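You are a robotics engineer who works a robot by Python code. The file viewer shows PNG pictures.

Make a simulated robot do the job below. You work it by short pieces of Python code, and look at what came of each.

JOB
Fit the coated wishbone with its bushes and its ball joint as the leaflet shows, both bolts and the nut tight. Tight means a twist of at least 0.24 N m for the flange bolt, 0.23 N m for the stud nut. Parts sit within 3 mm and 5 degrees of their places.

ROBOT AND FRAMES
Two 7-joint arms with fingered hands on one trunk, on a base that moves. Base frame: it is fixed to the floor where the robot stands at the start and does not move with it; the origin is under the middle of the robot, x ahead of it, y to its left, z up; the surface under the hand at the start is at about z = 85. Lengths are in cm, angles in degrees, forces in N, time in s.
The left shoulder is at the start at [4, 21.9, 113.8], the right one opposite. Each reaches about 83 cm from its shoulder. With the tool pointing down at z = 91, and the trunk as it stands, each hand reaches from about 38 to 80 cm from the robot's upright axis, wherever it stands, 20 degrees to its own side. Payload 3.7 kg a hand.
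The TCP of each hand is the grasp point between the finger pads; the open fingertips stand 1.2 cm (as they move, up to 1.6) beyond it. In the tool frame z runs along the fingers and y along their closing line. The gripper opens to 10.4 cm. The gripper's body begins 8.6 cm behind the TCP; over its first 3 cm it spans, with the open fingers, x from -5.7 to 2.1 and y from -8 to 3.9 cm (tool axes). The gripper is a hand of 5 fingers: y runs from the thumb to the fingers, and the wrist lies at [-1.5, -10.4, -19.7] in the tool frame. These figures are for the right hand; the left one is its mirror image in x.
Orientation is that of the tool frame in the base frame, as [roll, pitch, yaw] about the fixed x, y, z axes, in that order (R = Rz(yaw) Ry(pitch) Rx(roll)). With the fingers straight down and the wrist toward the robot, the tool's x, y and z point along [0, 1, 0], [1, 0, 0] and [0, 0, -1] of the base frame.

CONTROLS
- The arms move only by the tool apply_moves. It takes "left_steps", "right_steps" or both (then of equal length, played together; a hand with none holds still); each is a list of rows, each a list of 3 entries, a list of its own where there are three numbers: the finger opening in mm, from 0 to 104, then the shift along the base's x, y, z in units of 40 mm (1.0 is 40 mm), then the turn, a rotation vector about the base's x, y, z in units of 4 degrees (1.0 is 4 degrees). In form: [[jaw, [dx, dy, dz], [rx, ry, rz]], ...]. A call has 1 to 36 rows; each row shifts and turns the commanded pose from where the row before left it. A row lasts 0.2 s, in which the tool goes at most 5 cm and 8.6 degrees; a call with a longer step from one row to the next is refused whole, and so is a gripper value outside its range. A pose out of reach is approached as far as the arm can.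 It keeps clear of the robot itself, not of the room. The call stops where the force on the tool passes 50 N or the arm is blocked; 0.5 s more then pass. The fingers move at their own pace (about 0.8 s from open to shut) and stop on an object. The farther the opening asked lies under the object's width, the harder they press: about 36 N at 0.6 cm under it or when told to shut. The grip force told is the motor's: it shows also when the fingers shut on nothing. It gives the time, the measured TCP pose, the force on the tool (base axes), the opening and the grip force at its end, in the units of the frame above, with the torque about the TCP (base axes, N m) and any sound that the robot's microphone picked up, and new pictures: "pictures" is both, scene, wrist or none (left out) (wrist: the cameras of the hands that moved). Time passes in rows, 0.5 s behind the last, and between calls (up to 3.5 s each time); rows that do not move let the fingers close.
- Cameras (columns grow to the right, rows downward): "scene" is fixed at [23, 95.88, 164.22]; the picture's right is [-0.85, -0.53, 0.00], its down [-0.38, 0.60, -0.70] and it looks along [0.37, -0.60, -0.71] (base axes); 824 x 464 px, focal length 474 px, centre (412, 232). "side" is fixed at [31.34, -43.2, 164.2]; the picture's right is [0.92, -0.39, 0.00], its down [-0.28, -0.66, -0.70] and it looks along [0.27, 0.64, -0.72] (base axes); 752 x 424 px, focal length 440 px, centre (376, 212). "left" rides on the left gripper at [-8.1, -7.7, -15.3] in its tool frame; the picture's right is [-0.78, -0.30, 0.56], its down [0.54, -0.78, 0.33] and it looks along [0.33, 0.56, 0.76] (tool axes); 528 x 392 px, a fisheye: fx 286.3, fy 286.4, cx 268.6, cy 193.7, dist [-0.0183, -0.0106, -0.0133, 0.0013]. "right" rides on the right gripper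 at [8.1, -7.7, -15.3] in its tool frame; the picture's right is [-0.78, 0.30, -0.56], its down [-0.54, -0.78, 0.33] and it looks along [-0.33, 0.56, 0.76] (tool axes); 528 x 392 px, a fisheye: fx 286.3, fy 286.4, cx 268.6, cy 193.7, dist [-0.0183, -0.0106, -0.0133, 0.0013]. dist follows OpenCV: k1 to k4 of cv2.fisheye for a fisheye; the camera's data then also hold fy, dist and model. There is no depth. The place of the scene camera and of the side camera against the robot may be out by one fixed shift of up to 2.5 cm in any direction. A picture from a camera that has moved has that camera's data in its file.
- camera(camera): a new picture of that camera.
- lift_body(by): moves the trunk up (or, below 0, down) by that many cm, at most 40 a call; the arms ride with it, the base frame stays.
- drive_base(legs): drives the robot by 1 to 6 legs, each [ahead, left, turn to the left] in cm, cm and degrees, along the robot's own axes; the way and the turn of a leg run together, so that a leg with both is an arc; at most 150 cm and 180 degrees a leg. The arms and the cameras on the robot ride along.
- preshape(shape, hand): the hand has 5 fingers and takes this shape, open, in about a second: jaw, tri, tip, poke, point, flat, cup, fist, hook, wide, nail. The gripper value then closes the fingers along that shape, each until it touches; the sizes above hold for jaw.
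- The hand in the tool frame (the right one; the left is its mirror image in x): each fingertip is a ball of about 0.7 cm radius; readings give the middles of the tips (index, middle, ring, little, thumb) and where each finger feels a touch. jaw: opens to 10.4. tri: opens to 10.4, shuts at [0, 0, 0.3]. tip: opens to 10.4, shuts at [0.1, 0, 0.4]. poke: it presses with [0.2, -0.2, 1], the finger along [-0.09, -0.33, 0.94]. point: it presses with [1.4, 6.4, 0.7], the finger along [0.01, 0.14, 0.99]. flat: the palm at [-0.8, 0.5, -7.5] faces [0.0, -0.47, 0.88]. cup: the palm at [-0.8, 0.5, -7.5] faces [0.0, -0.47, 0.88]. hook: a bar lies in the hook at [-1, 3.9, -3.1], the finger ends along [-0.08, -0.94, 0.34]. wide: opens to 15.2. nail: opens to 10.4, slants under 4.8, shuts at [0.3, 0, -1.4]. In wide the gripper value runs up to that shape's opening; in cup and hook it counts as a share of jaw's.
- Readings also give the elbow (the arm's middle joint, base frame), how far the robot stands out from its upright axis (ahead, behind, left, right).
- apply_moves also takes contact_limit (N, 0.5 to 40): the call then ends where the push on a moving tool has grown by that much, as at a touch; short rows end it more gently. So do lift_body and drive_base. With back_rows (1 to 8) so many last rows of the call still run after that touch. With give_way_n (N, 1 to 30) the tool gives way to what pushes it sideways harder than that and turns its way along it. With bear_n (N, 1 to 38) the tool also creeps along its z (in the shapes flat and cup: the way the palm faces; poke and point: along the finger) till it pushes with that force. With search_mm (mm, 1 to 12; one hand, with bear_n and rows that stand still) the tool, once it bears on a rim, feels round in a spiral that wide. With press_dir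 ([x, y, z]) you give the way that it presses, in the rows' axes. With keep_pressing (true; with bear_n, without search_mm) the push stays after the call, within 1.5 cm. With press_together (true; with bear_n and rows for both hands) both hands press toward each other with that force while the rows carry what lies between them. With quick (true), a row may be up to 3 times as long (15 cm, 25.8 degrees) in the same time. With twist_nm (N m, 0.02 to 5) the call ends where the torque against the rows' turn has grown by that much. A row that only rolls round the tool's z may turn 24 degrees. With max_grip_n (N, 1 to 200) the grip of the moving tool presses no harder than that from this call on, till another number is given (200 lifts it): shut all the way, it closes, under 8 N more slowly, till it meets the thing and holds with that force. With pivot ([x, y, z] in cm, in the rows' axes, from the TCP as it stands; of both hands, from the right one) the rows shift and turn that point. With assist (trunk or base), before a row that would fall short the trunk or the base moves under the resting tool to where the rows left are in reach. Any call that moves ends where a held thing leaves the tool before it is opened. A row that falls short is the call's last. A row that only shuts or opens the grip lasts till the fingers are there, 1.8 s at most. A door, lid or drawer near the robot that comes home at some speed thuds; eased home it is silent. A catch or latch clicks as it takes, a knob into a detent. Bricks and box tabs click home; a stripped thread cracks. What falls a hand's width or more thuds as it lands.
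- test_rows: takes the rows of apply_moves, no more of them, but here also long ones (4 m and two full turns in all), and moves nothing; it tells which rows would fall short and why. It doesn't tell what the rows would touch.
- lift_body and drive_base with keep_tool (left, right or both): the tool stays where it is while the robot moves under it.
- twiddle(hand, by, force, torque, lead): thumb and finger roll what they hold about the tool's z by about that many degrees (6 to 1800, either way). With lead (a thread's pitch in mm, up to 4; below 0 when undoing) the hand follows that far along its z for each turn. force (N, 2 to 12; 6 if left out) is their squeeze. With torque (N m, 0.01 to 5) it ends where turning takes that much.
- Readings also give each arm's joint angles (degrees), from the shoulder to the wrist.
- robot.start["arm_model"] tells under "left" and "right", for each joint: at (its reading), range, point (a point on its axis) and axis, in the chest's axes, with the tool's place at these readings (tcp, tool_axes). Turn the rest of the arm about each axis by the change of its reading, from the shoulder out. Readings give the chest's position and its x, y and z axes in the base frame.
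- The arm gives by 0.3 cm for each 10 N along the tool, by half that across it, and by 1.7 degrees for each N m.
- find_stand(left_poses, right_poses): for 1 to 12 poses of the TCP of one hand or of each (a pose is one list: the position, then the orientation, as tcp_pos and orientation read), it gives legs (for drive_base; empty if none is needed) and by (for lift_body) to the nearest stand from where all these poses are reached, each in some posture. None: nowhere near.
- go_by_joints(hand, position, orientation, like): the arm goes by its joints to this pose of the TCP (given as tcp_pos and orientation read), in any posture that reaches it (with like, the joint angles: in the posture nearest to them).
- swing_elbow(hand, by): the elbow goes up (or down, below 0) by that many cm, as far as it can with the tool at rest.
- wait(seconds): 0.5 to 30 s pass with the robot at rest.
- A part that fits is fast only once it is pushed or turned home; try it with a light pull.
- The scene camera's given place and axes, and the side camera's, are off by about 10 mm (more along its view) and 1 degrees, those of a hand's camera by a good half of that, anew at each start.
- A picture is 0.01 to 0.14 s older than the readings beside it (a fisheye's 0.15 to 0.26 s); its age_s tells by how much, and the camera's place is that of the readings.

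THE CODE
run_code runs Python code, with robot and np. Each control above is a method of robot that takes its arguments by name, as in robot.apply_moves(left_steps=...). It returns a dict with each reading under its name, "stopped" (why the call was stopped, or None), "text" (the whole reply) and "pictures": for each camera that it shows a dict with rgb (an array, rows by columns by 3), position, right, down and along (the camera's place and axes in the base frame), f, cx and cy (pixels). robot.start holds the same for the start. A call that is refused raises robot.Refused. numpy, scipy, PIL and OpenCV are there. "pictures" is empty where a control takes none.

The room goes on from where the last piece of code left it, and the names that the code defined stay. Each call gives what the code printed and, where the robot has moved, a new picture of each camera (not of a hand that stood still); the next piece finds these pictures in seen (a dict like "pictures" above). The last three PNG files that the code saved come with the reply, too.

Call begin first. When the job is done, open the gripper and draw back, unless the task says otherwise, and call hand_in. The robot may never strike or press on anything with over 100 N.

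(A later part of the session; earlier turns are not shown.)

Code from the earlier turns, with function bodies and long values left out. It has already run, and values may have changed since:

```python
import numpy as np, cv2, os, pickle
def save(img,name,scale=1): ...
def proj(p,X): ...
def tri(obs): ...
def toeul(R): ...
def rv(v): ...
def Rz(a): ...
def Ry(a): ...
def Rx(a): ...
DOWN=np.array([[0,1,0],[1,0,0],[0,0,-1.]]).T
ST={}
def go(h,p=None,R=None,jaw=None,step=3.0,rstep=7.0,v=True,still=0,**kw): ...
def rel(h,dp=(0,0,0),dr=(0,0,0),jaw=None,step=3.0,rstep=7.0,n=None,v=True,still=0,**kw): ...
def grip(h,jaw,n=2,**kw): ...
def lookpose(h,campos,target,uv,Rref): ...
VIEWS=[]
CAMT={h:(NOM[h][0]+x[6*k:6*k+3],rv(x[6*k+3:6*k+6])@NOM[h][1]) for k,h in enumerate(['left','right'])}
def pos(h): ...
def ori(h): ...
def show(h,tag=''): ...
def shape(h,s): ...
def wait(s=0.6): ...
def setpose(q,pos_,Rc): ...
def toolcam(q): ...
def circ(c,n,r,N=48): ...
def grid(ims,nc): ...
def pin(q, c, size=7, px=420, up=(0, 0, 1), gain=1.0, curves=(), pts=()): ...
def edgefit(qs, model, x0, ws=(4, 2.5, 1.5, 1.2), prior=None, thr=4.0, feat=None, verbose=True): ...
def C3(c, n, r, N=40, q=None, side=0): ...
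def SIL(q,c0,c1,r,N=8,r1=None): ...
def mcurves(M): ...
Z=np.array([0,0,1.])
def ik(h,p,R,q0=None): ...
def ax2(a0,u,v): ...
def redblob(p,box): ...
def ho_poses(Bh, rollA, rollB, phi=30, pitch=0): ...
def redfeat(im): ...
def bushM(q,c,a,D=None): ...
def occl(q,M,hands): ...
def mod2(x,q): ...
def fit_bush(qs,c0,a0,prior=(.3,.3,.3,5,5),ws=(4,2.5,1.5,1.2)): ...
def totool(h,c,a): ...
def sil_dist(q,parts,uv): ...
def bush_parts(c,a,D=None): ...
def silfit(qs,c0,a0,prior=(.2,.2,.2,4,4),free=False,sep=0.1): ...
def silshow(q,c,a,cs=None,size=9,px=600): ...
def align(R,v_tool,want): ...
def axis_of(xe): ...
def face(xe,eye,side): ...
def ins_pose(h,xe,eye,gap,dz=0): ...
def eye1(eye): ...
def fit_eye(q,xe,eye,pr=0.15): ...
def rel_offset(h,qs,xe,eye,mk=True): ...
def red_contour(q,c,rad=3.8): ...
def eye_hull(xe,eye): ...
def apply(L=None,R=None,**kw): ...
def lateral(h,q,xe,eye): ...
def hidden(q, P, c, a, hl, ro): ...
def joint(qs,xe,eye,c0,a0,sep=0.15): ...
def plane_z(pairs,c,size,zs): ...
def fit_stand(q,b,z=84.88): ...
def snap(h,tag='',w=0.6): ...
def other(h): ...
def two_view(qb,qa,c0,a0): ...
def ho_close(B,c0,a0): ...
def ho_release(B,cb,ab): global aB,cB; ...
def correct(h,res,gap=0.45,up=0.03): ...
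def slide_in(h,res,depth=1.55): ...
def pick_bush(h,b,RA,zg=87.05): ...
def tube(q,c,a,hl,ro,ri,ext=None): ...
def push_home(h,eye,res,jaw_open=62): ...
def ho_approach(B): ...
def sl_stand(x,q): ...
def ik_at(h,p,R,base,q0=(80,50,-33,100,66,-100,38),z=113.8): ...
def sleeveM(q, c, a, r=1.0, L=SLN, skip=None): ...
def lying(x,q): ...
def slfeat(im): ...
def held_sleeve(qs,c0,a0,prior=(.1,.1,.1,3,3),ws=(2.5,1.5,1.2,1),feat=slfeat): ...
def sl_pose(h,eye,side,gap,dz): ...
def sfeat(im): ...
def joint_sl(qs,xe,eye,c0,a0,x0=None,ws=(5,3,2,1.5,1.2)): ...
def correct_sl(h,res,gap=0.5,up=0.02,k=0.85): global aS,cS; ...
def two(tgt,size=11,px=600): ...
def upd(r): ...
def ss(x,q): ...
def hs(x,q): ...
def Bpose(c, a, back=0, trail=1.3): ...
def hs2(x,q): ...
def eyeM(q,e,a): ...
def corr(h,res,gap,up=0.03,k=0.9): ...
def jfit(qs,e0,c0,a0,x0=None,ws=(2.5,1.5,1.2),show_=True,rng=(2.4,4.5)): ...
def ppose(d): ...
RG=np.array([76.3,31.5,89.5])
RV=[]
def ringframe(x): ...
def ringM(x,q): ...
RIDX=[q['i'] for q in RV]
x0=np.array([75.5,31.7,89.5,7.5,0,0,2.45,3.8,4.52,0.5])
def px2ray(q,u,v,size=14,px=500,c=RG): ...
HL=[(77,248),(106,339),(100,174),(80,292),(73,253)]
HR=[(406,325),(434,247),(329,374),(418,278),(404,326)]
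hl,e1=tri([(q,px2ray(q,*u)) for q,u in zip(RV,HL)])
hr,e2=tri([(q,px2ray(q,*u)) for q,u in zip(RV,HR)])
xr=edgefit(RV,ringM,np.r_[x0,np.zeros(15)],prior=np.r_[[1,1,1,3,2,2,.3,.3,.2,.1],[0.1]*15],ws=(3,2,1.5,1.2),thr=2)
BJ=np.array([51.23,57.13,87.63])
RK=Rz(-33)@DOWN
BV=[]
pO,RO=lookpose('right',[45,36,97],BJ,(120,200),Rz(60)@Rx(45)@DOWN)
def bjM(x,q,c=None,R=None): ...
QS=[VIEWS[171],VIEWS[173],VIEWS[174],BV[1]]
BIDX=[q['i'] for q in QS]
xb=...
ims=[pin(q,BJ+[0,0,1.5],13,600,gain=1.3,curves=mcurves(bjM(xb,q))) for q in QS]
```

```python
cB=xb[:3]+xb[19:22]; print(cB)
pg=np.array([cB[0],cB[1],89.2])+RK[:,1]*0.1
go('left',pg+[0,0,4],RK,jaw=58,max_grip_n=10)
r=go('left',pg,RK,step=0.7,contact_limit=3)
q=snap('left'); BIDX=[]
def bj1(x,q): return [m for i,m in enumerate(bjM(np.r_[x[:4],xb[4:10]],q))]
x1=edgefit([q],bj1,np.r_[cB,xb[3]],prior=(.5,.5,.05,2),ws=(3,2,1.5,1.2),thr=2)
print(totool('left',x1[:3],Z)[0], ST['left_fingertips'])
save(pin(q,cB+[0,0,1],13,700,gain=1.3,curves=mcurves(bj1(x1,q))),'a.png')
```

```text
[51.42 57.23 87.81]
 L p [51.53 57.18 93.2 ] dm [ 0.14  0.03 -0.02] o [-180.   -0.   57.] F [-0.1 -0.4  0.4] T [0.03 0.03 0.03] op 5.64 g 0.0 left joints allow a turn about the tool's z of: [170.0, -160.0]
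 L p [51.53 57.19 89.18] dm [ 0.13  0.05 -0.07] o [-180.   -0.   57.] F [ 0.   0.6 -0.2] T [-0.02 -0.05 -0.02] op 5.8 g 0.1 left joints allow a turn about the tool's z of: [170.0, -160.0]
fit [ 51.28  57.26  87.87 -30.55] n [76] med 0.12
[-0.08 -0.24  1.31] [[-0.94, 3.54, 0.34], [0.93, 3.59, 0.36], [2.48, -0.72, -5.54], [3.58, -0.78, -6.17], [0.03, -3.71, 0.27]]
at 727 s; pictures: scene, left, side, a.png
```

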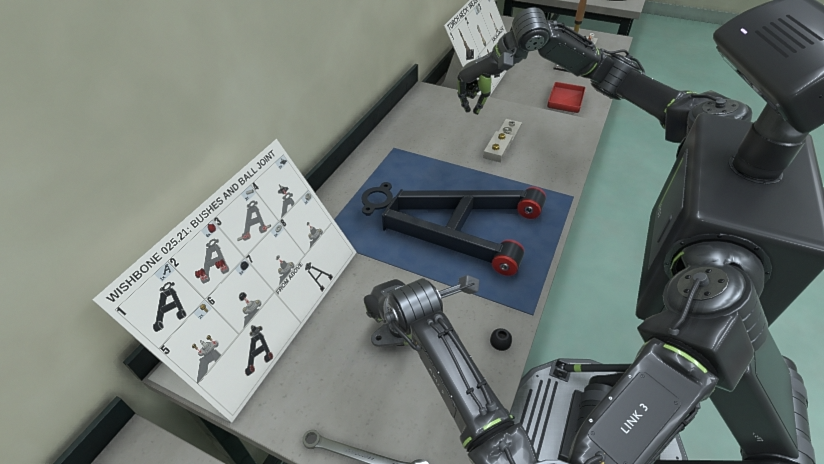

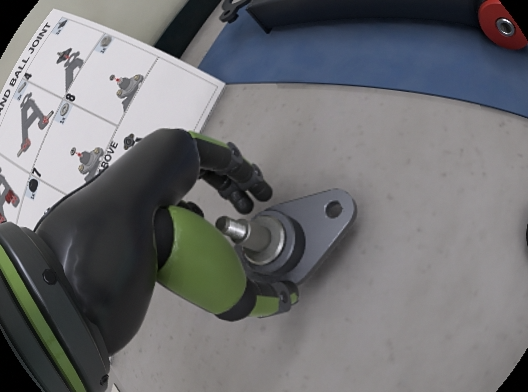

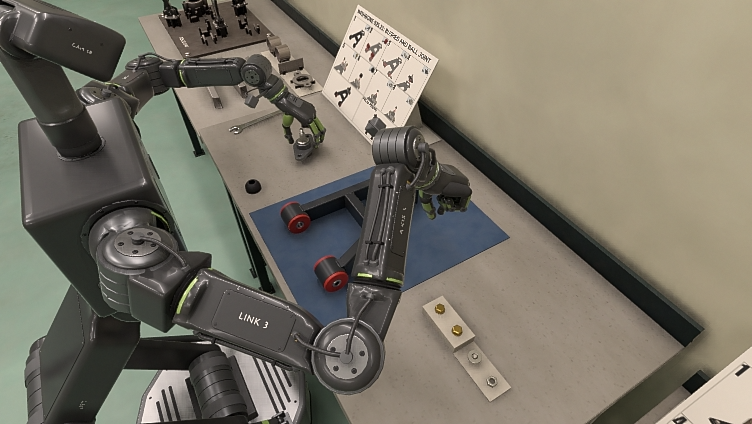

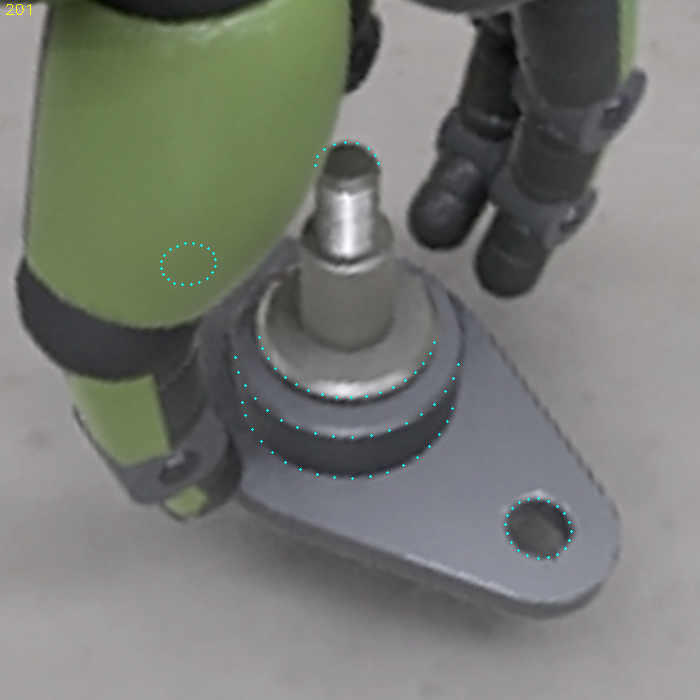

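```python
rel('left',-0.08*RK[:,0]-0.08*RK[:,1],n=1,v=False)
grip('left',0,n=3,max_grip_n=7); print(ST['left_fingertips'])
grip('left',0,n=4,max_grip_n=24); print(ST['left_fingertips'])
grip('left',0,n=4); print(ST['left_fingertips'])
```

```text
L p [51.42 57.2  89.18] dm [ 0.03  0.16 -0.08] o [-180.   -0.   57.] F [0.8 0.3 0.9] T [0.   0.   0.04] op 3.51 g 5.7 left_mean force: [0.48, -0.31, 0.05] | left_touch: [[-0.7, 1.87, 0.38], [0.67, 1.9, 0.42], -, -, [0.04, -2.08, 0.28]] | right_mean force: [-0.08, 0.27, 0.02] | left joints allow a turn about the tool's z of: [170.0, -160.0]
[[-0.89, 2.43, 0.41], [0.9, 2.4, 0.43], [2.44, -0.72, -6.39], [3.6, -0.7, -6.74], [-0.01, -2.79, 0.29]]
 L p [51.42 57.2  89.18] dm [ 0.    0.15 -0.06] o [-180.   -0.   57.] F [-1.  -0.3 -0.1] T [-0.04 -0.01 -0.01] op 3.0 g 23.6 left_mean force: [-0.09, -0.27, 0.1] | left_touch: [[-0.7, 1.95, 0.35], [0.8, 1.8, 0.39], -, -, [0.01, -2.08, 0.31]] | right_mean force: [0.11, -0.08, -0.03] | left joints allow a turn about the tool's z of: [170.0, -160.0]
[[-0.94, 2.33, 0.41], [1.08, 2.2, 0.38], [2.38, -0.46, -6.56], [3.7, -0.5, -7.07], [-0.02, -2.5, 0.34]]
 L p [51.42 57.2  89.18] dm [ 0.    0.14 -0.06] o [-180.   -0.   57.] F [-0.6 -0.3  0.3] T [-0.05 -0.04  0.  ] op 3.0 g 24.6 left_mean force: [-0.57, 0.23, 0.1] | left_touch: [[-0.7, 1.92, 0.39], [0.86, 1.81, 0.43], -, -, [-0.03, -2.07, 0.19]] | right_mean force: [-0.1, 0.14, -0.06] | left joints allow a turn about the tool's z of: [170.0, -160.0]
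[[-0.94, 2.33, 0.41], [1.08, 2.2, 0.38], [2.38, -0.46, -6.56], [3.7, -0.5, -7.07], [-0.02, -2.5, 0.34]]
at 732 s; pictures: scene, left, side
```

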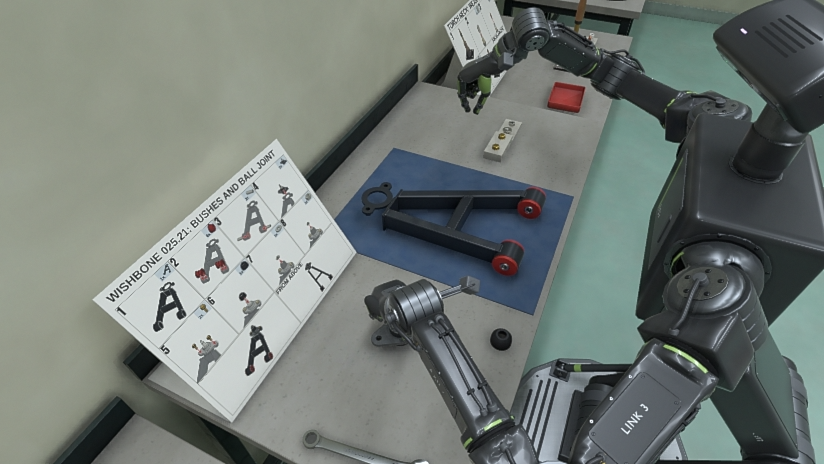

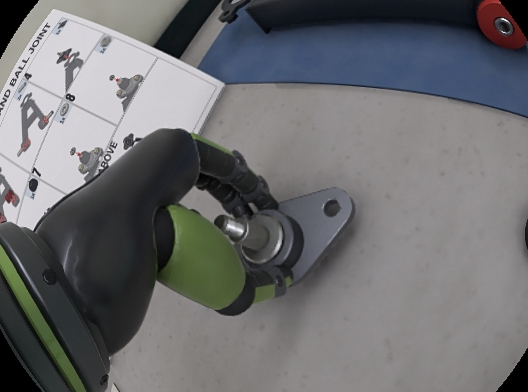

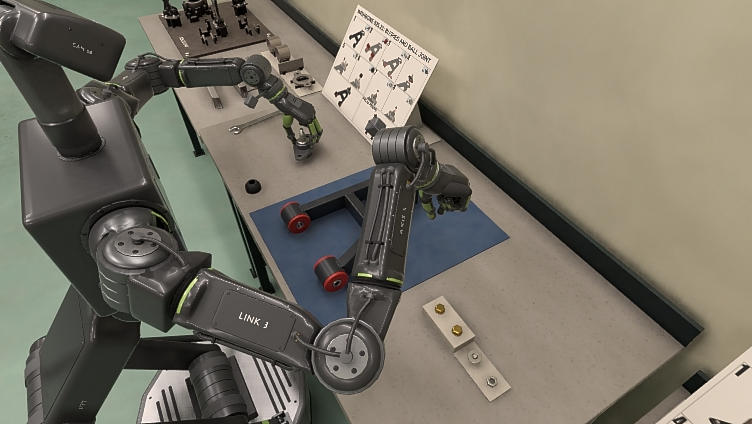

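```python
def bjT(x,q,nb=None):
    R=rv([x[4],x[5],0])@Rz(x[3]); 
    M=bjM(np.r_[0,0,0,0,xb[4:10]],q,c=np.array(x[:3]),R=R); return M
def held_bj(q,x0):
    qt=toolcam(q)
    # tool frame: up = -z; use flipped frame so that the model's z is up
    Fl=np.diag([1,-1,-1.]) 
    qf=setpose(qt,Fl@CAMT['left'][0],Fl@CAMT['left'][1])
    def m(x,q):
        M=bjT(x,q); return [mm for mm in M if not(len(mm[0])==20 and mm[0][:,0].mean()>0)]
    x=edgefit([qf],m,x0,prior=(.2,.2,.1,3,2,2),ws=(3,2,1.5,1.2),thr=2)
    return x,pin(qf,x[:3]+[0,0,1],13,600,gain=1.3,curves=mcurves(m(x,qf)))
xh0,im0=held_bj(snap('left'),[0,0.15,-1.35,90,0,0])
rel('left',[0,0,0.8],n=4,still=4)
xh1,im1=held_bj(snap('left'),xh0)
wait(2); show('left')
xh2,im2=held_bj(snap('left'),xh1)
save(grid([im0,im2],2),'a.png')
```

```text
fit [-0.01  0.09 -1.33 92.3  -0.43  0.43] n [69] med 0.12
 L p [51.42 57.2  89.98] dm [0.09 0.11 0.01] o [-180.   -0.   57.] F [ 0.5 -0.2 -6.2] T [-0.02  0.01 -0.01] op 2.92 g 24.4 left_mean force: [-0.43, -0.35, -6.63] | left_touch: [[-0.66, 1.83, 0.42], [0.7, 1.85, 0.47], -, -, [-0.01, -2.07, 0.27]] | right_mean force: [-0.19, -0.22, -0.01] | left joints allow a turn about the tool's z of: [170.0, -160.0]
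fit [-0.04  0.11 -1.31 90.48 -0.57 -0.14] n [69] med 0.12
 L p [51.42 57.2  89.98] dm [0.09 0.11 0.  ] o [-180.   -0.   57.] F [ 0.1 -0.6 -6.2] T [ 0.01 -0.02 -0.02] op 2.92 g 24.2 left_mean force: [0.0, -0.01, -6.83] | left_touch: [[-0.8, 1.91, 0.38], [0.72, 1.97, 0.38], -, -, [-0.02, -2.12, 0.27]] | right_mean force: [0.15, -0.1, 0.12]
fit [-0.05  0.1  -1.32 91.04 -0.54 -0.18] n [71] med 0.1
at 738 s; pictures: scene, left, side, a.png
```

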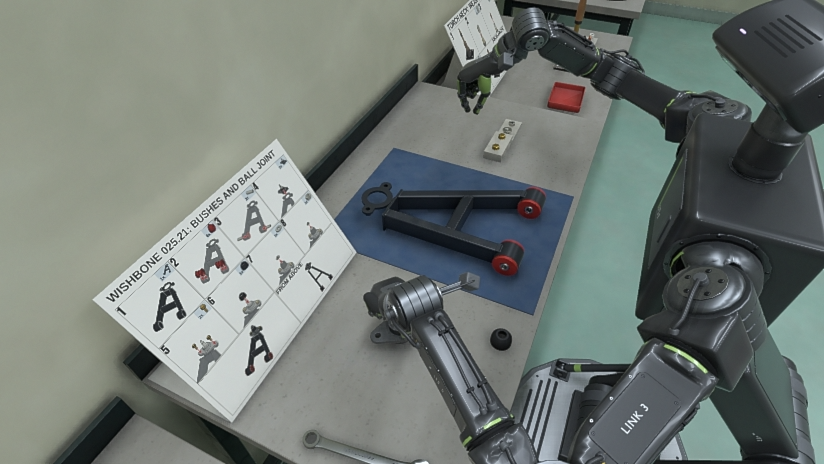

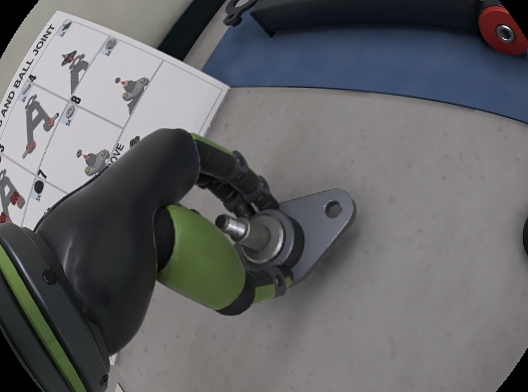

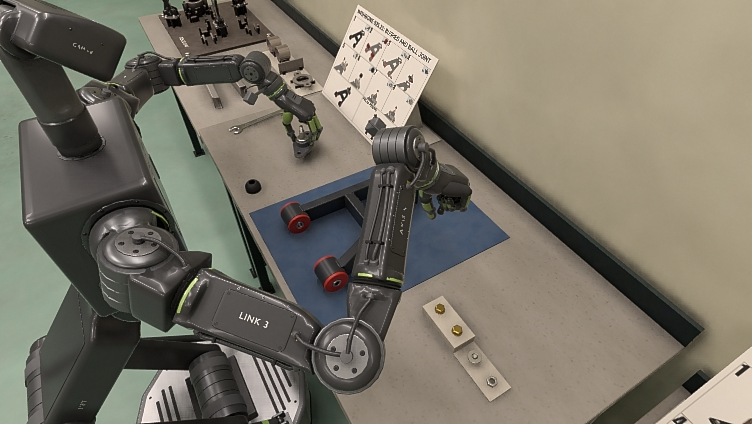

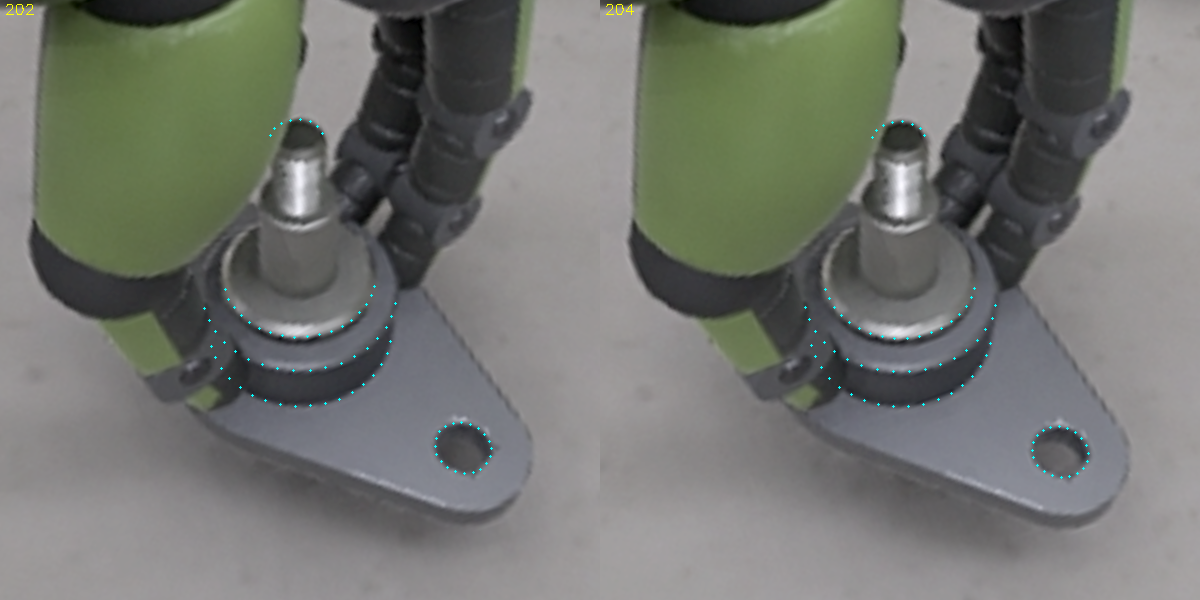

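```python
Fl=np.diag([1,-1,-1.])
cBt=Fl@xh2[:3]
RL=Rz(6.4)@DOWN
ring=np.array([74.65,31.35,90.45])
def place_p(h): return ring+[0,0,0.8+h]-RL@cBt   # h: flange underside above the plate
rel('left',[0,0,8],step=1.2)
go('left',[62,39,98],Rz(-8)@DOWN,step=1.5,rstep=3)
go('left',place_p(5.5),RL,step=1.2,rstep=3)
go('left',place_p(2.8),RL,step=0.6,still=2)
pV=np.array([76,19,93.5]); RVV=Rz(12)@Rx(52)@DOWN
print(ik('right',pV,RVV), pV+RVV@CAMT['right'][0], pos('left')+RL@CAMT['left'][0])
go('right',pV+[-2,-6,4],RVV); go('right',pV,RVV,step=2,contact_limit=4)
ql=snap('left'); qr=snap('right')
save(grid([pin(q,ring+[0,0,2],14,700,gain=1.4) for q in (ql,qr)],2),'a.png')
```

```text
L p [51.42 57.2  97.98] dm [-0.1   0.09  0.03] o [-180.   -0.   57.] F [ 1.4  0.1 -6.6] T [-0.02  0.   -0.02] op 2.92 g 24.6 left_touch: [[-0.69, 1.9, 0.37], [0.71, 1.84, 0.38], -, -, [-0.2, -2.06, 0.28]] | left joints allow a turn about the tool's z of: [160.0, -170.0]
 L p [62. 39. 98.] dm [0.02 0.04 0.01] o [180.   0.  82.] F [-0.1  0.  -5.3] T [ 0.01 -0.04 -0.03] op 2.86 g 24.0 left_touch: [[-0.81, 1.87, 0.36], [0.74, 1.8, 0.36], -, -, [-0.08, -2.12, 0.27]] | left joints allow a turn about the tool's z of: [120.0, -130.0]
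 L p [74.74 31.41 98.07] dm [0.08 0.23 0.02] o [180.    0.   96.4] F [-0.3 -0.1 -7.1] T [-0.03 -0.01  0.01] op 2.86 g 24.2 left_touch: [[-0.8, 1.89, 0.41], [0.62, 1.79, 0.36], -, -, [-0.06, -2.15, 0.33]] | left joints allow a turn about the tool's z of: [50.0, -30.0]
 L p [74.74 31.41 95.37] dm [0.05 0.14 0.03] o [180.    0.   96.4] F [-0.1 -0.6 -6.8] T [0.01 0.03 0.  ] op 2.86 g 23.5 left_mean force: [0.22, 0.01, -6.43] | left_touch: [[-0.76, 1.88, 0.39], [0.64, 1.85, 0.39], -, -, [-0.07, -2.05, 0.26]] | right_mean force: [-0.14, -0.04, -0.33] | left joints allow a turn about the tool's z of: [50.0, -30.0]
(array([ 55.7,  26.8, -29.6,  59.2,  82.6, -59.7,  16.4]), 0.0) [ 70.38  10.95 108.81] [ 67.68  22.81 110.45]
 R p [73.99 12.98 97.5 ] dm [-0.07 -0.09 -0.02] o [-180.  -52.  102.] F [-0.1 -0.3  0.6] T [ 0.    0.03 -0.01] op 0.38 g 0.1 left_touch: [[-0.85, 1.91, 0.35], [0.65, 1.78, 0.37], -, -, [-0.12, -2.03, 0.25]] | right joints allow a turn about the tool's z of: [90.0, -50.0]
 R p [76.   19.   93.51] dm [-0.02  0.    0.04] o [-180.  -52.  102.] F [-0.1 -0.8 -0.1] T [-0.04 -0.01 -0.01] op 0.38 g 0.0 left_touch: [[-0.92, 1.95, 0.41], [0.7, 1.8, 0.33], -, -, [-0.3, -2.15, 0.3]] | right joints allow a turn about the tool's z of: [80.0, -40.0]
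at 756 s; pictures: scene, right, left, side, a.png
```

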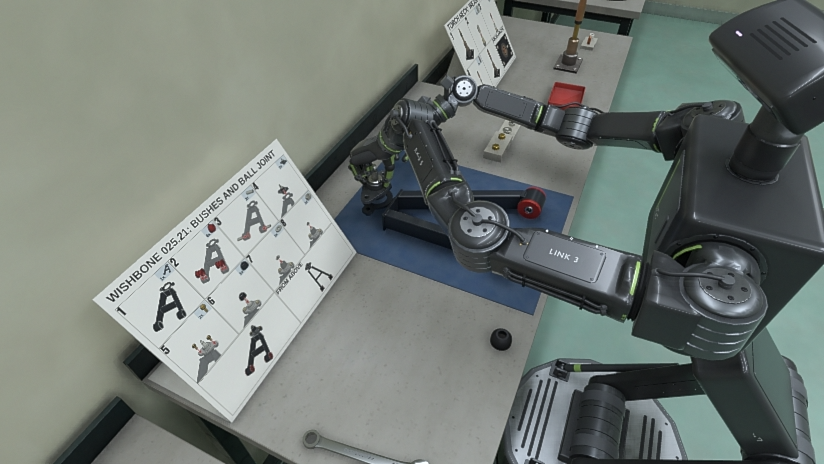

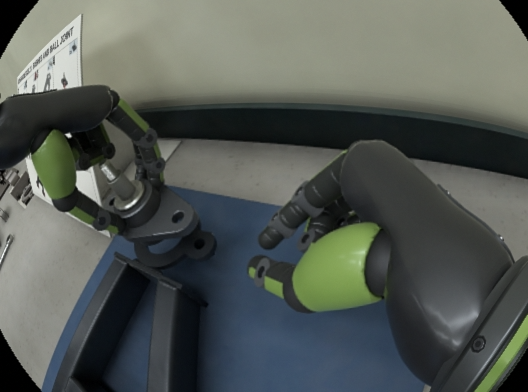

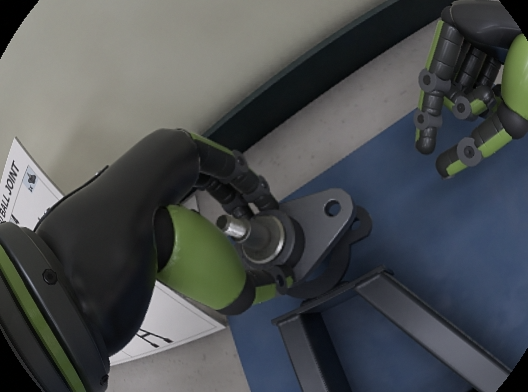

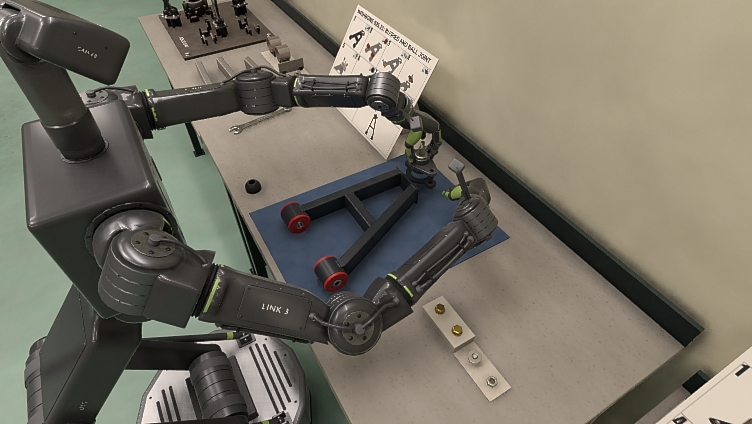

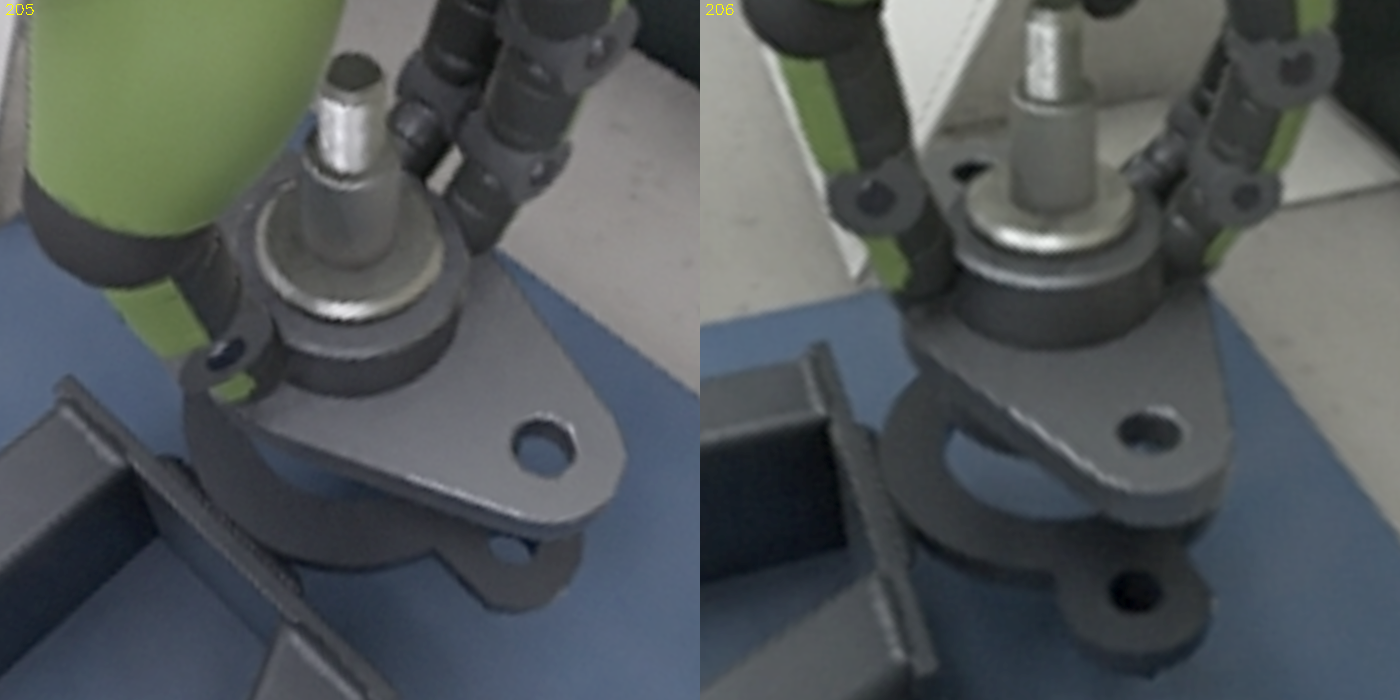

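```python
def flange_hull(c,R):
    P=[]
    for dz in(0.0,-0.8):
        P+=[circ(c+dz*R[:,2],R[:,2],2.95,24)]+[circ(c+dz*R[:,2]+s*4.51*R[:,1],R[:,2],1.5,16) for s in(1,-1)]
    return np.vstack(P)
def inhull(q,H,P,m=1.0):
    h=cv2.convexHull(proj(q,H).astype(np.float32)); return np.array([cv2.pointPolygonTest(h,(float(u),float(v)),True)>-m for u,v in proj(q,P)])
def rb_fit(qs,cb0,yaw0,x0=None,ws=(4,2.5,1.5,1.2),pz=0.1):
    r0=np.array([74.65,31.26,90.34])
    def parts(x,q):
        k=[a is q for a in qs].index(True); o=x[6+3*k:9+3*k]
        return r0+o,Rz(7.38),cb0+x[:3]+o,rv([x[4],x[5],0])@Rz(yaw0+x[3])
    x=np.zeros(6+3*len(qs)) if x0 is None else x0.copy()
    vis={}
    def m(x,q,init=False):
        rc,rR,bc,bR=parts(x,q)
        M=[C3(rc,Z,2.35,64),C3(rc-4.51*rR[:,1],Z,0.52,20),C3(rc+4.51*rR[:,1],Z,0.52,20)]
        M+=[C3(bc-4.51*bR[:,1],bR[:,2],0.57,20),C3(bc,bR[:,2],2.05,40),C3(bc+1.46*bR[:,2],bR[:,2],2.05,40),C3(bc+1.95*bR[:,2],bR[:,2],1.57,40)]
        if init:
            V=[]
            for i,mm in enumerate(M):
                v=np.ones(len(mm[0]),bool)
                if i<3: v=~inhull(q,flange_hull(bc,bR),mm[0])&~inhull(q,np.vstack([circ(bc-2.8*Z,Z,2.25),circ(bc,Z,2.25)]),mm[0])
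                if i==2: v[:]=False
                if i>3: d=mm[0]-bc; v=(((q['position']-mm[0])*d)[:,:2].sum(1)>0)&((d@bR[:,0])>-1.3)
                V.append(v)
            vis[q['i']]=V
        return [(a,b,v) for (a,b,_),v in zip(M,vis[q['i']])]
    for q in qs: m(x,q,True)
    x=edgefit(qs,m,x,ws=ws,prior=np.r_[.3,.3,pz,3,.7,.7,[0.2]*(3*len(qs))],thr=1.5)
    rc,rR,bc,bR=parts(x,qs[0]); print('BJ-ring',bc-rc,'yaw err',yaw0+x[3]-7.38,'tilt',x[4:6],'hole err',(bc-4.51*bR[:,1])-(rc-4.51*rR[:,1]))
    save(grid([pin(q,(rc+bc)/2,14,700,gain=1.5,curves=mcurves(m(x,q))) for q in qs],2),'a.png')
    return x,bc-rc,yaw0+x[3]-7.38
xx,d,dy=rb_fit([ql,qr],pos('left')+ori('left')@cBt-[0,0.09,0.11],7.4)
```

```text
fit [ 0.01  0.08  0.3   1.47  0.14 -0.57  0.13  0.13 -0.3   0.12  0.19 -0.39] n [61, 91] med 0.14
BJ-ring [0.01 0.08 3.9 ] yaw err 1.49111621275578 tilt [ 0.14 -0.57] hole err [0.12 0.09 3.9 ]
at 756 s; pictures: a.png
```

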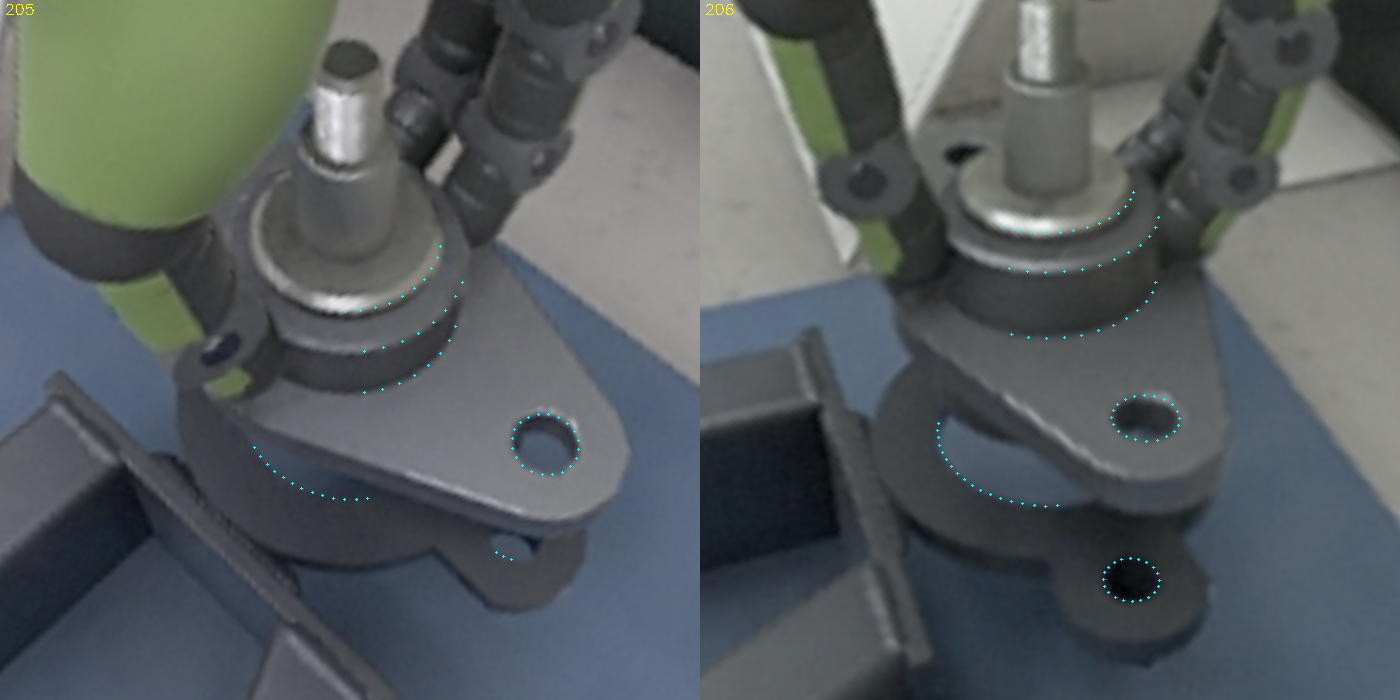

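```python
p_prev=pos('left')
rel('left',[-0.01,-0.08,0],[0,0,-1.3],n=1,v=False)
r=rel('left',[0,0,-2.2],n=12,contact_limit=3,still=2)
ql=snap('left'); qr=snap('right')
x0=xx.copy(); x0[:4]=0
cb=np.array([74.65,31.26,90.34])+d+(pos('left')-p_prev)
xx,d,dy=rb_fit([ql,qr],cb,7.55,x0=x0)
```

```text
L p [74.73 31.33 94.05] dm [0.03 0.02 0.  ] o [180.    0.   95.1] F [ 1.   0.7 -6.9] T [ 0.   -0.05  0.02] op 2.86 g 24.1 left_touch: [[-0.75, 1.91, 0.39], [0.75, 1.9, 0.41], -, -, [0.04, -2.12, 0.31]] | left joints allow a turn about the tool's z of: [50.0, -30.0] | stopped in row 10 (left hand): the force on the tool changed by as much as was asked; the commanded pose now lies on the row's line, as far along as the tool got
fit [ 0.01  0.05 -0.02 -2.2  -1.3  -0.46  0.11  0.09 -0.42  0.13  0.26 -0.47] n [46, 67] med 0.11
BJ-ring [0.01 0.05 2.56] yaw err -2.0308938558827707 tilt [-1.3  -0.46] hole err [-0.15  0.03  2.66]
at 761 s; pictures: scene, left, side, a.png
```

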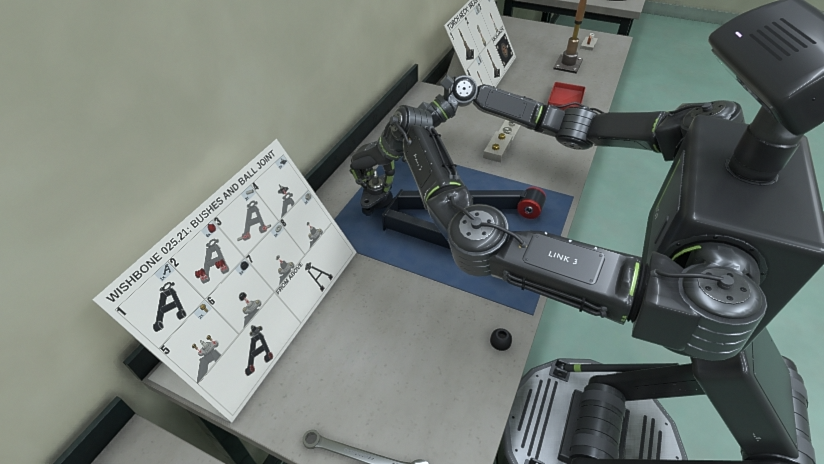

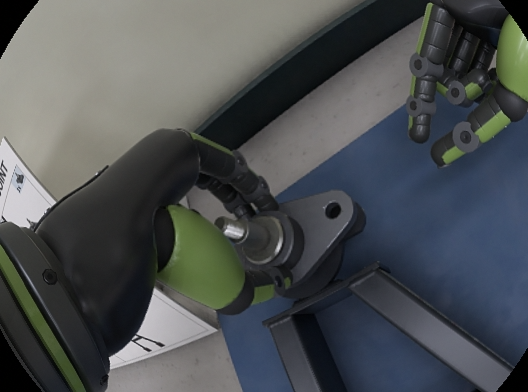

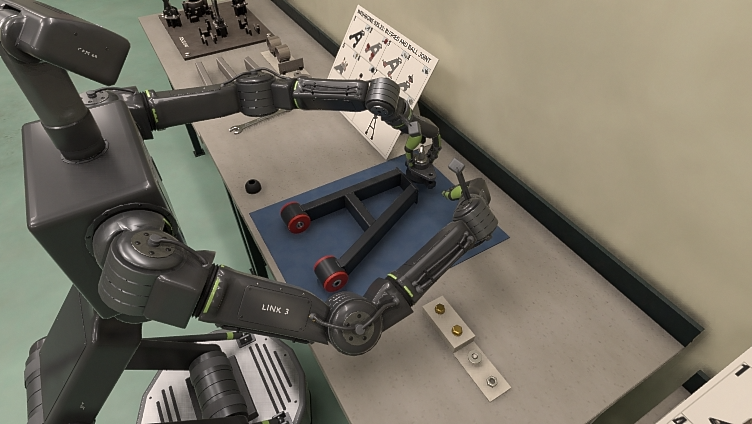

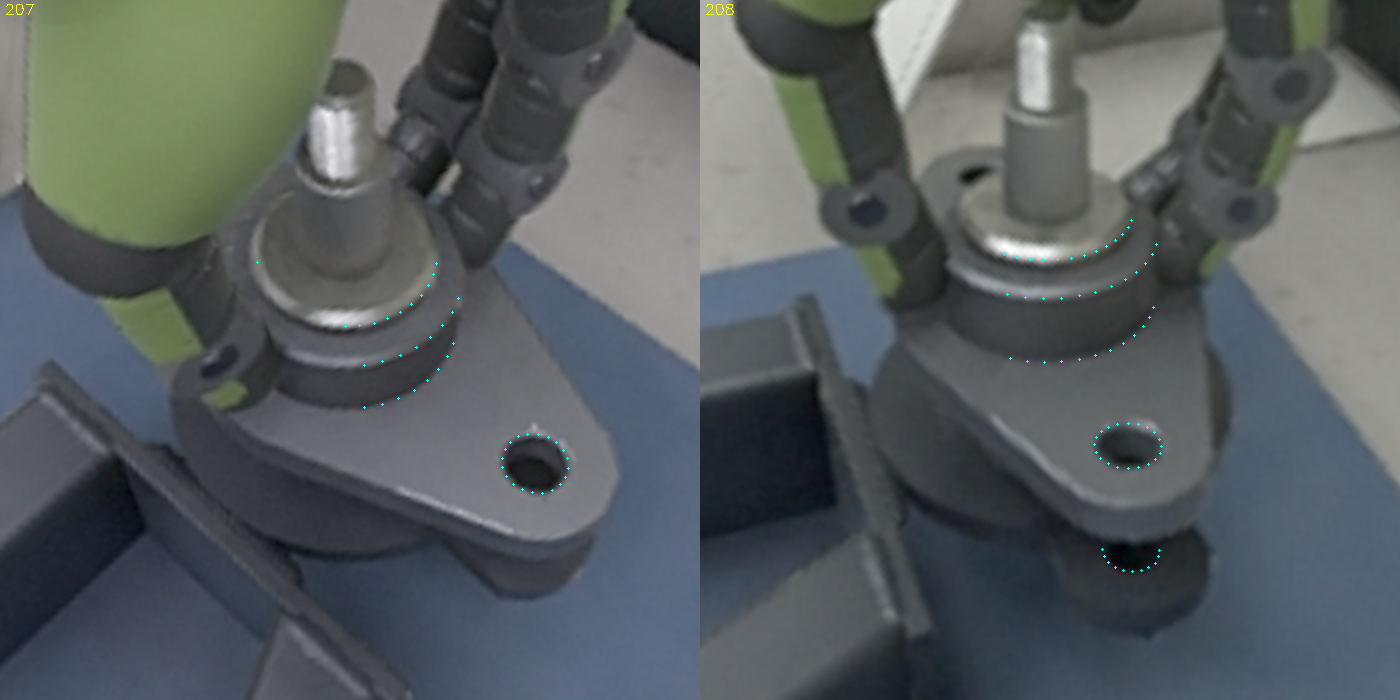

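```python
p_prev=pos('left')
r=rel('left',[0,0,-1.1],n=8,contact_limit=4,still=3)
print(pos('left')-p_prev)
wait(1); show('left')
ql=snap('left'); qr=snap('right')
save(grid([pin(q,ring+[0,0,1],14,700,gain=1.5) for q in (ql,qr)],2),'a.png')
```

```text
L p [74.73 31.33 92.95] dm [0.23 0.13 0.07] o [180.    0.   95.1] F [ 0.2 -0.9 -5.5] T [-0.04  0.   -0.01] op 2.83 g 24.0 left_mean force: [0.04, -0.87, -5.99] | left_touch: [[-0.68, 1.89, 0.36], [0.71, 1.8, 0.39], -, -, [-0.09, -2.09, 0.3]] | right_mean force: [0.1, -0.28, 0.03] | left joints allow a turn about the tool's z of: [50.0, -30.0]
[ 0.   0.  -1.1]
 L p [74.73 31.33 92.95] dm [0.24 0.15 0.06] o [180.    0.   95.1] F [-0.4 -0.5 -5.7] T [ 0.01 -0.01  0.02] op 2.83 g 24.0 left_mean force: [0.31, -0.74, -6.26] | left_touch: [[-0.68, 1.96, 0.38], [0.69, 1.83, 0.39], -, -, [-0.08, -2.08, 0.29]] | right_mean force: [-0.36, -0.02, -0.03]
at 766 s; pictures: scene, left, side, a.png
```

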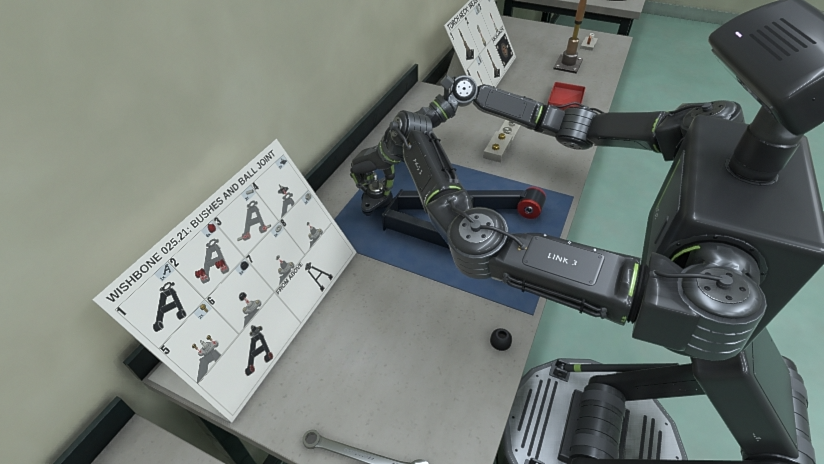

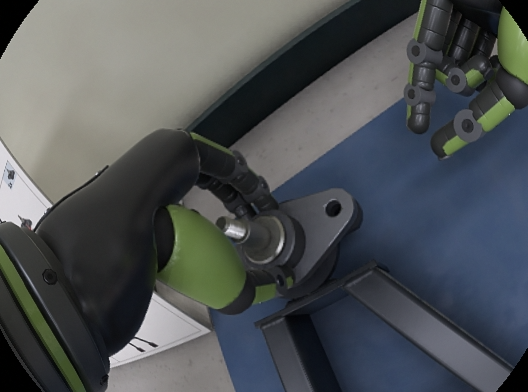

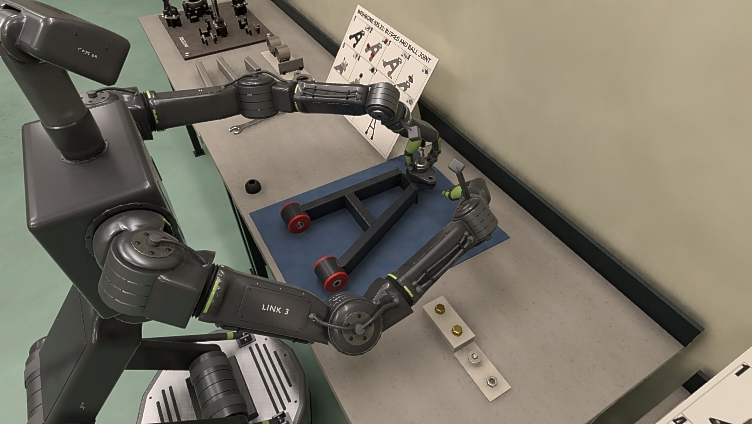

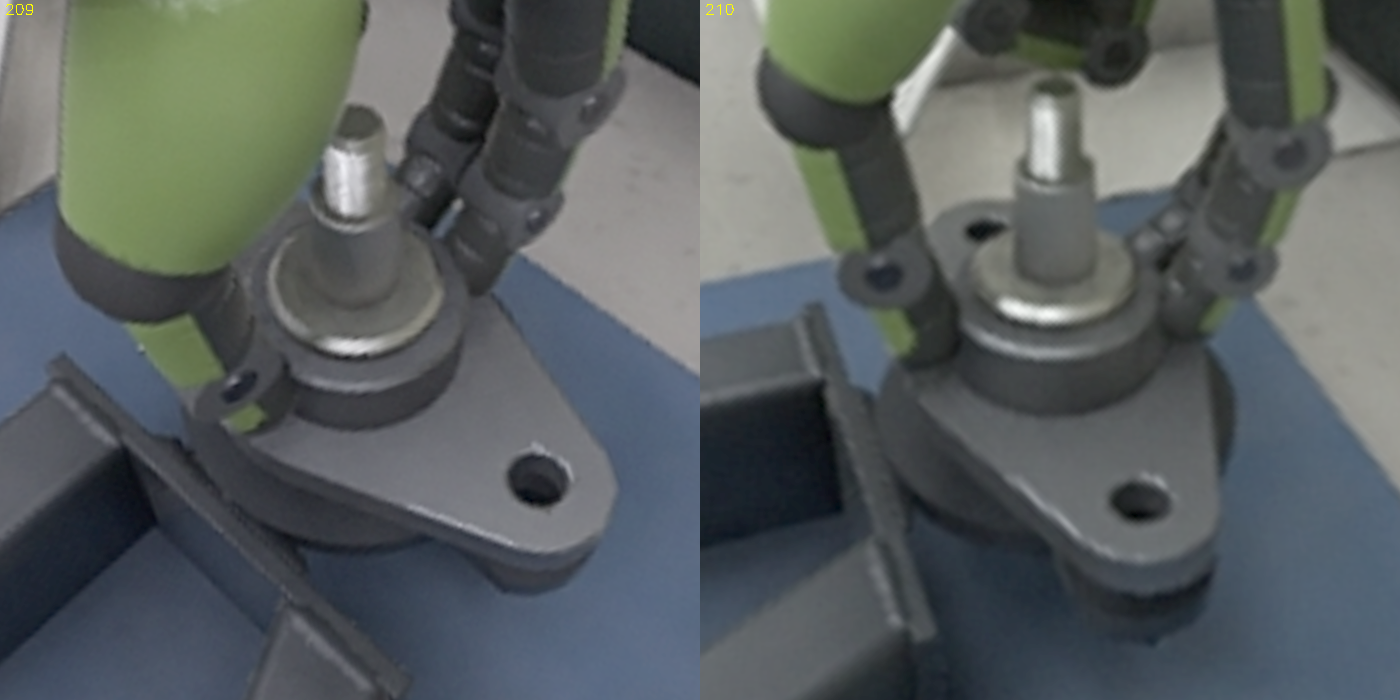

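```python
q6=VIEWS[206]
rR=Rz(7.38); r0=np.array([74.65,31.26,90.34])
def ringOnly(x,q):
    rc=r0+x[:3]; M=[]
    P,T,v=C3(rc,Z,2.35,64); l=(P-rc)@rR; M.append((P,T,(l[:,0]<-0.3)&(l[:,1]<0)))
    M.append(C3(rc-4.51*rR[:,1],Z,0.52,24))
    return M
xo=edgefit([q6],ringOnly,[0.12,0.19,-0.39],prior=(.2,.2,.2),ws=(2,1.5,1.2),thr=1.5)
def bjR(x,q):
    bc=np.array(x[:3]); bR=rv([x[4],x[5],0])@Rz(x[3]); n=bR[:,2]
    M=[C3(bc-4.51*bR[:,1],n,0.57,24)]
    P,T,v=C3(bc+4.51*bR[:,1],n,0.57,24); M.append((P,T,~inhull(q,np.vstack([circ(bc+2.1*n,n,1.6),circ(bc+1.46*n,n,2.05),circ(bc+4*n,n,0.8)]),P,0.8)))
    for dz,rr in((0,2.05),(1.46,2.05),(1.95,1.57)):
        P,T,v=C3(bc+dz*n,n,rr,48,q,1); M.append((P,T,v&(abs((P-bc)@bR[:,0])<1.7)))
    M.append(SIL(q,bc+2.4*n,bc+4*n,0.77,6)); M.append(SIL(q,bc+4.3*n,bc+5.6*n,0.49,6))
    return M
def bj_rel(q,h):
    x=edgefit([q],bjR,np.r_[r0+xo+[0,0,h],7.4,0,0],prior=(.15,.15,.15,3,1,1),ws=(3,2,1.5,1.2),thr=1.5)
    bR=rv([x[4],x[5],0])@Rz(x[3]); print('rel',x[:3]-r0-xo,'yaw err',round(x[3]-7.38,2),'tilt',x[4:6],'holes',[(x[:3]+s*4.51*bR[:,1]-(r0+xo+s*4.51*rR[:,1]))[:2] for s in(-1,1)])
    return x
ims=[]
for q,h in((VIEWS[206],3.9),(VIEWS[208],2.56),(qr,1.5)):
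    x=bj_rel(q,h); ims.append(pin(q,ring+[0,0,2],13,500,gain=1.5,curves=mcurves(bjR(x,q)+ringOnly(xo,q))))
save(grid(ims,3),'a.png')
```

```text
fit [ 0.11  0.15 -0.34] n [39] med 0.07
fit [74.73 31.53 93.87  9.15  0.73  0.14] n [103] med 0.17
rel [-0.03  0.12  3.88] yaw err 1.77 tilt [0.73 0.14] holes [array([0.11, 0.14]), array([-0.17,  0.1 ])]
fit [74.74 31.56 92.44  5.89 -1.27  0.27] n [100] med 0.11
rel [-0.02  0.15  2.44] yaw err -1.49 tilt [-1.27  0.27] holes [array([-0.13,  0.14]), array([0.1 , 0.17])]
fit [74.82 31.52 91.28  7.39 -0.91 -0.44] n [102] med 0.16
rel [0.06 0.12 1.28] yaw err 0.01 tilt [-0.91 -0.44] holes [array([0.06, 0.12]), array([0.06, 0.11])]
at 766 s; pictures: a.png
```

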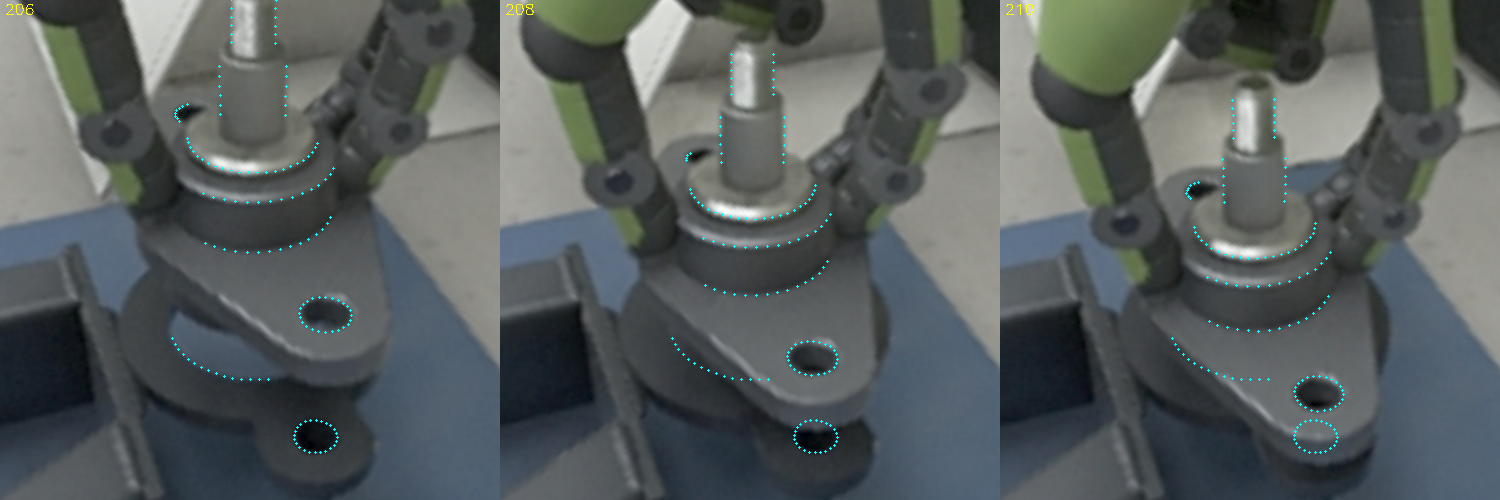

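```python
rel('left',[-0.04,-0.09,0],n=1,v=False)
r=rel('left',[0,0,-1.0],n=10,contact_limit=6,still=2)
wait(0.8); show('left')
qr=snap('right'); x=bj_rel(qr,0.85)
save(pin(qr,ring+[0,0,2],13,700,gain=1.5,curves=mcurves(bjR(x,qr))),'a.png')
```

```text
L p [74.69 31.24 92.51] dm [0.06 0.06 0.  ] o [180.    0.   95.1] F [ 1.5 -1.  -4.7] T [ 0.04 -0.1   0.  ] op 2.84 g 23.8 left_touch: [[-0.71, 1.91, 0.36], [0.62, 1.91, 0.91], -, -, [-0.13, -2.1, 0.36]] | left joints allow a turn about the tool's z of: [50.0, -30.0] | stopped in row 9 (left hand): the force on the tool changed by as much as was asked; the commanded pose now lies on the row's line, as far along as the tool got
 L p [74.69 31.24 92.51] dm [0.06 0.06 0.  ] o [180.    0.   95.1] F [ 0.2 -1.4 -4.2] T [ 0.03 -0.07  0.01] op 2.84 g 24.4 left_mean force: [0.51, -0.36, -3.98] | left_touch: [[-0.73, 1.9, 0.36], [0.59, 1.91, 0.9], -, -, [-0.09, -2.07, 0.29]] | right_mean force: [0.13, 0.06, -0.04]
fit [74.74 31.48 90.8   7.26  0.1  -0.45] n [102] med 0.12
rel [-0.02  0.07  0.8 ] yaw err -0.12 tilt [ 0.1  -0.45] holes [array([-0.03,  0.07]), array([-0.01,  0.08])]
at 770 s; pictures: scene, left, side, a.png
```

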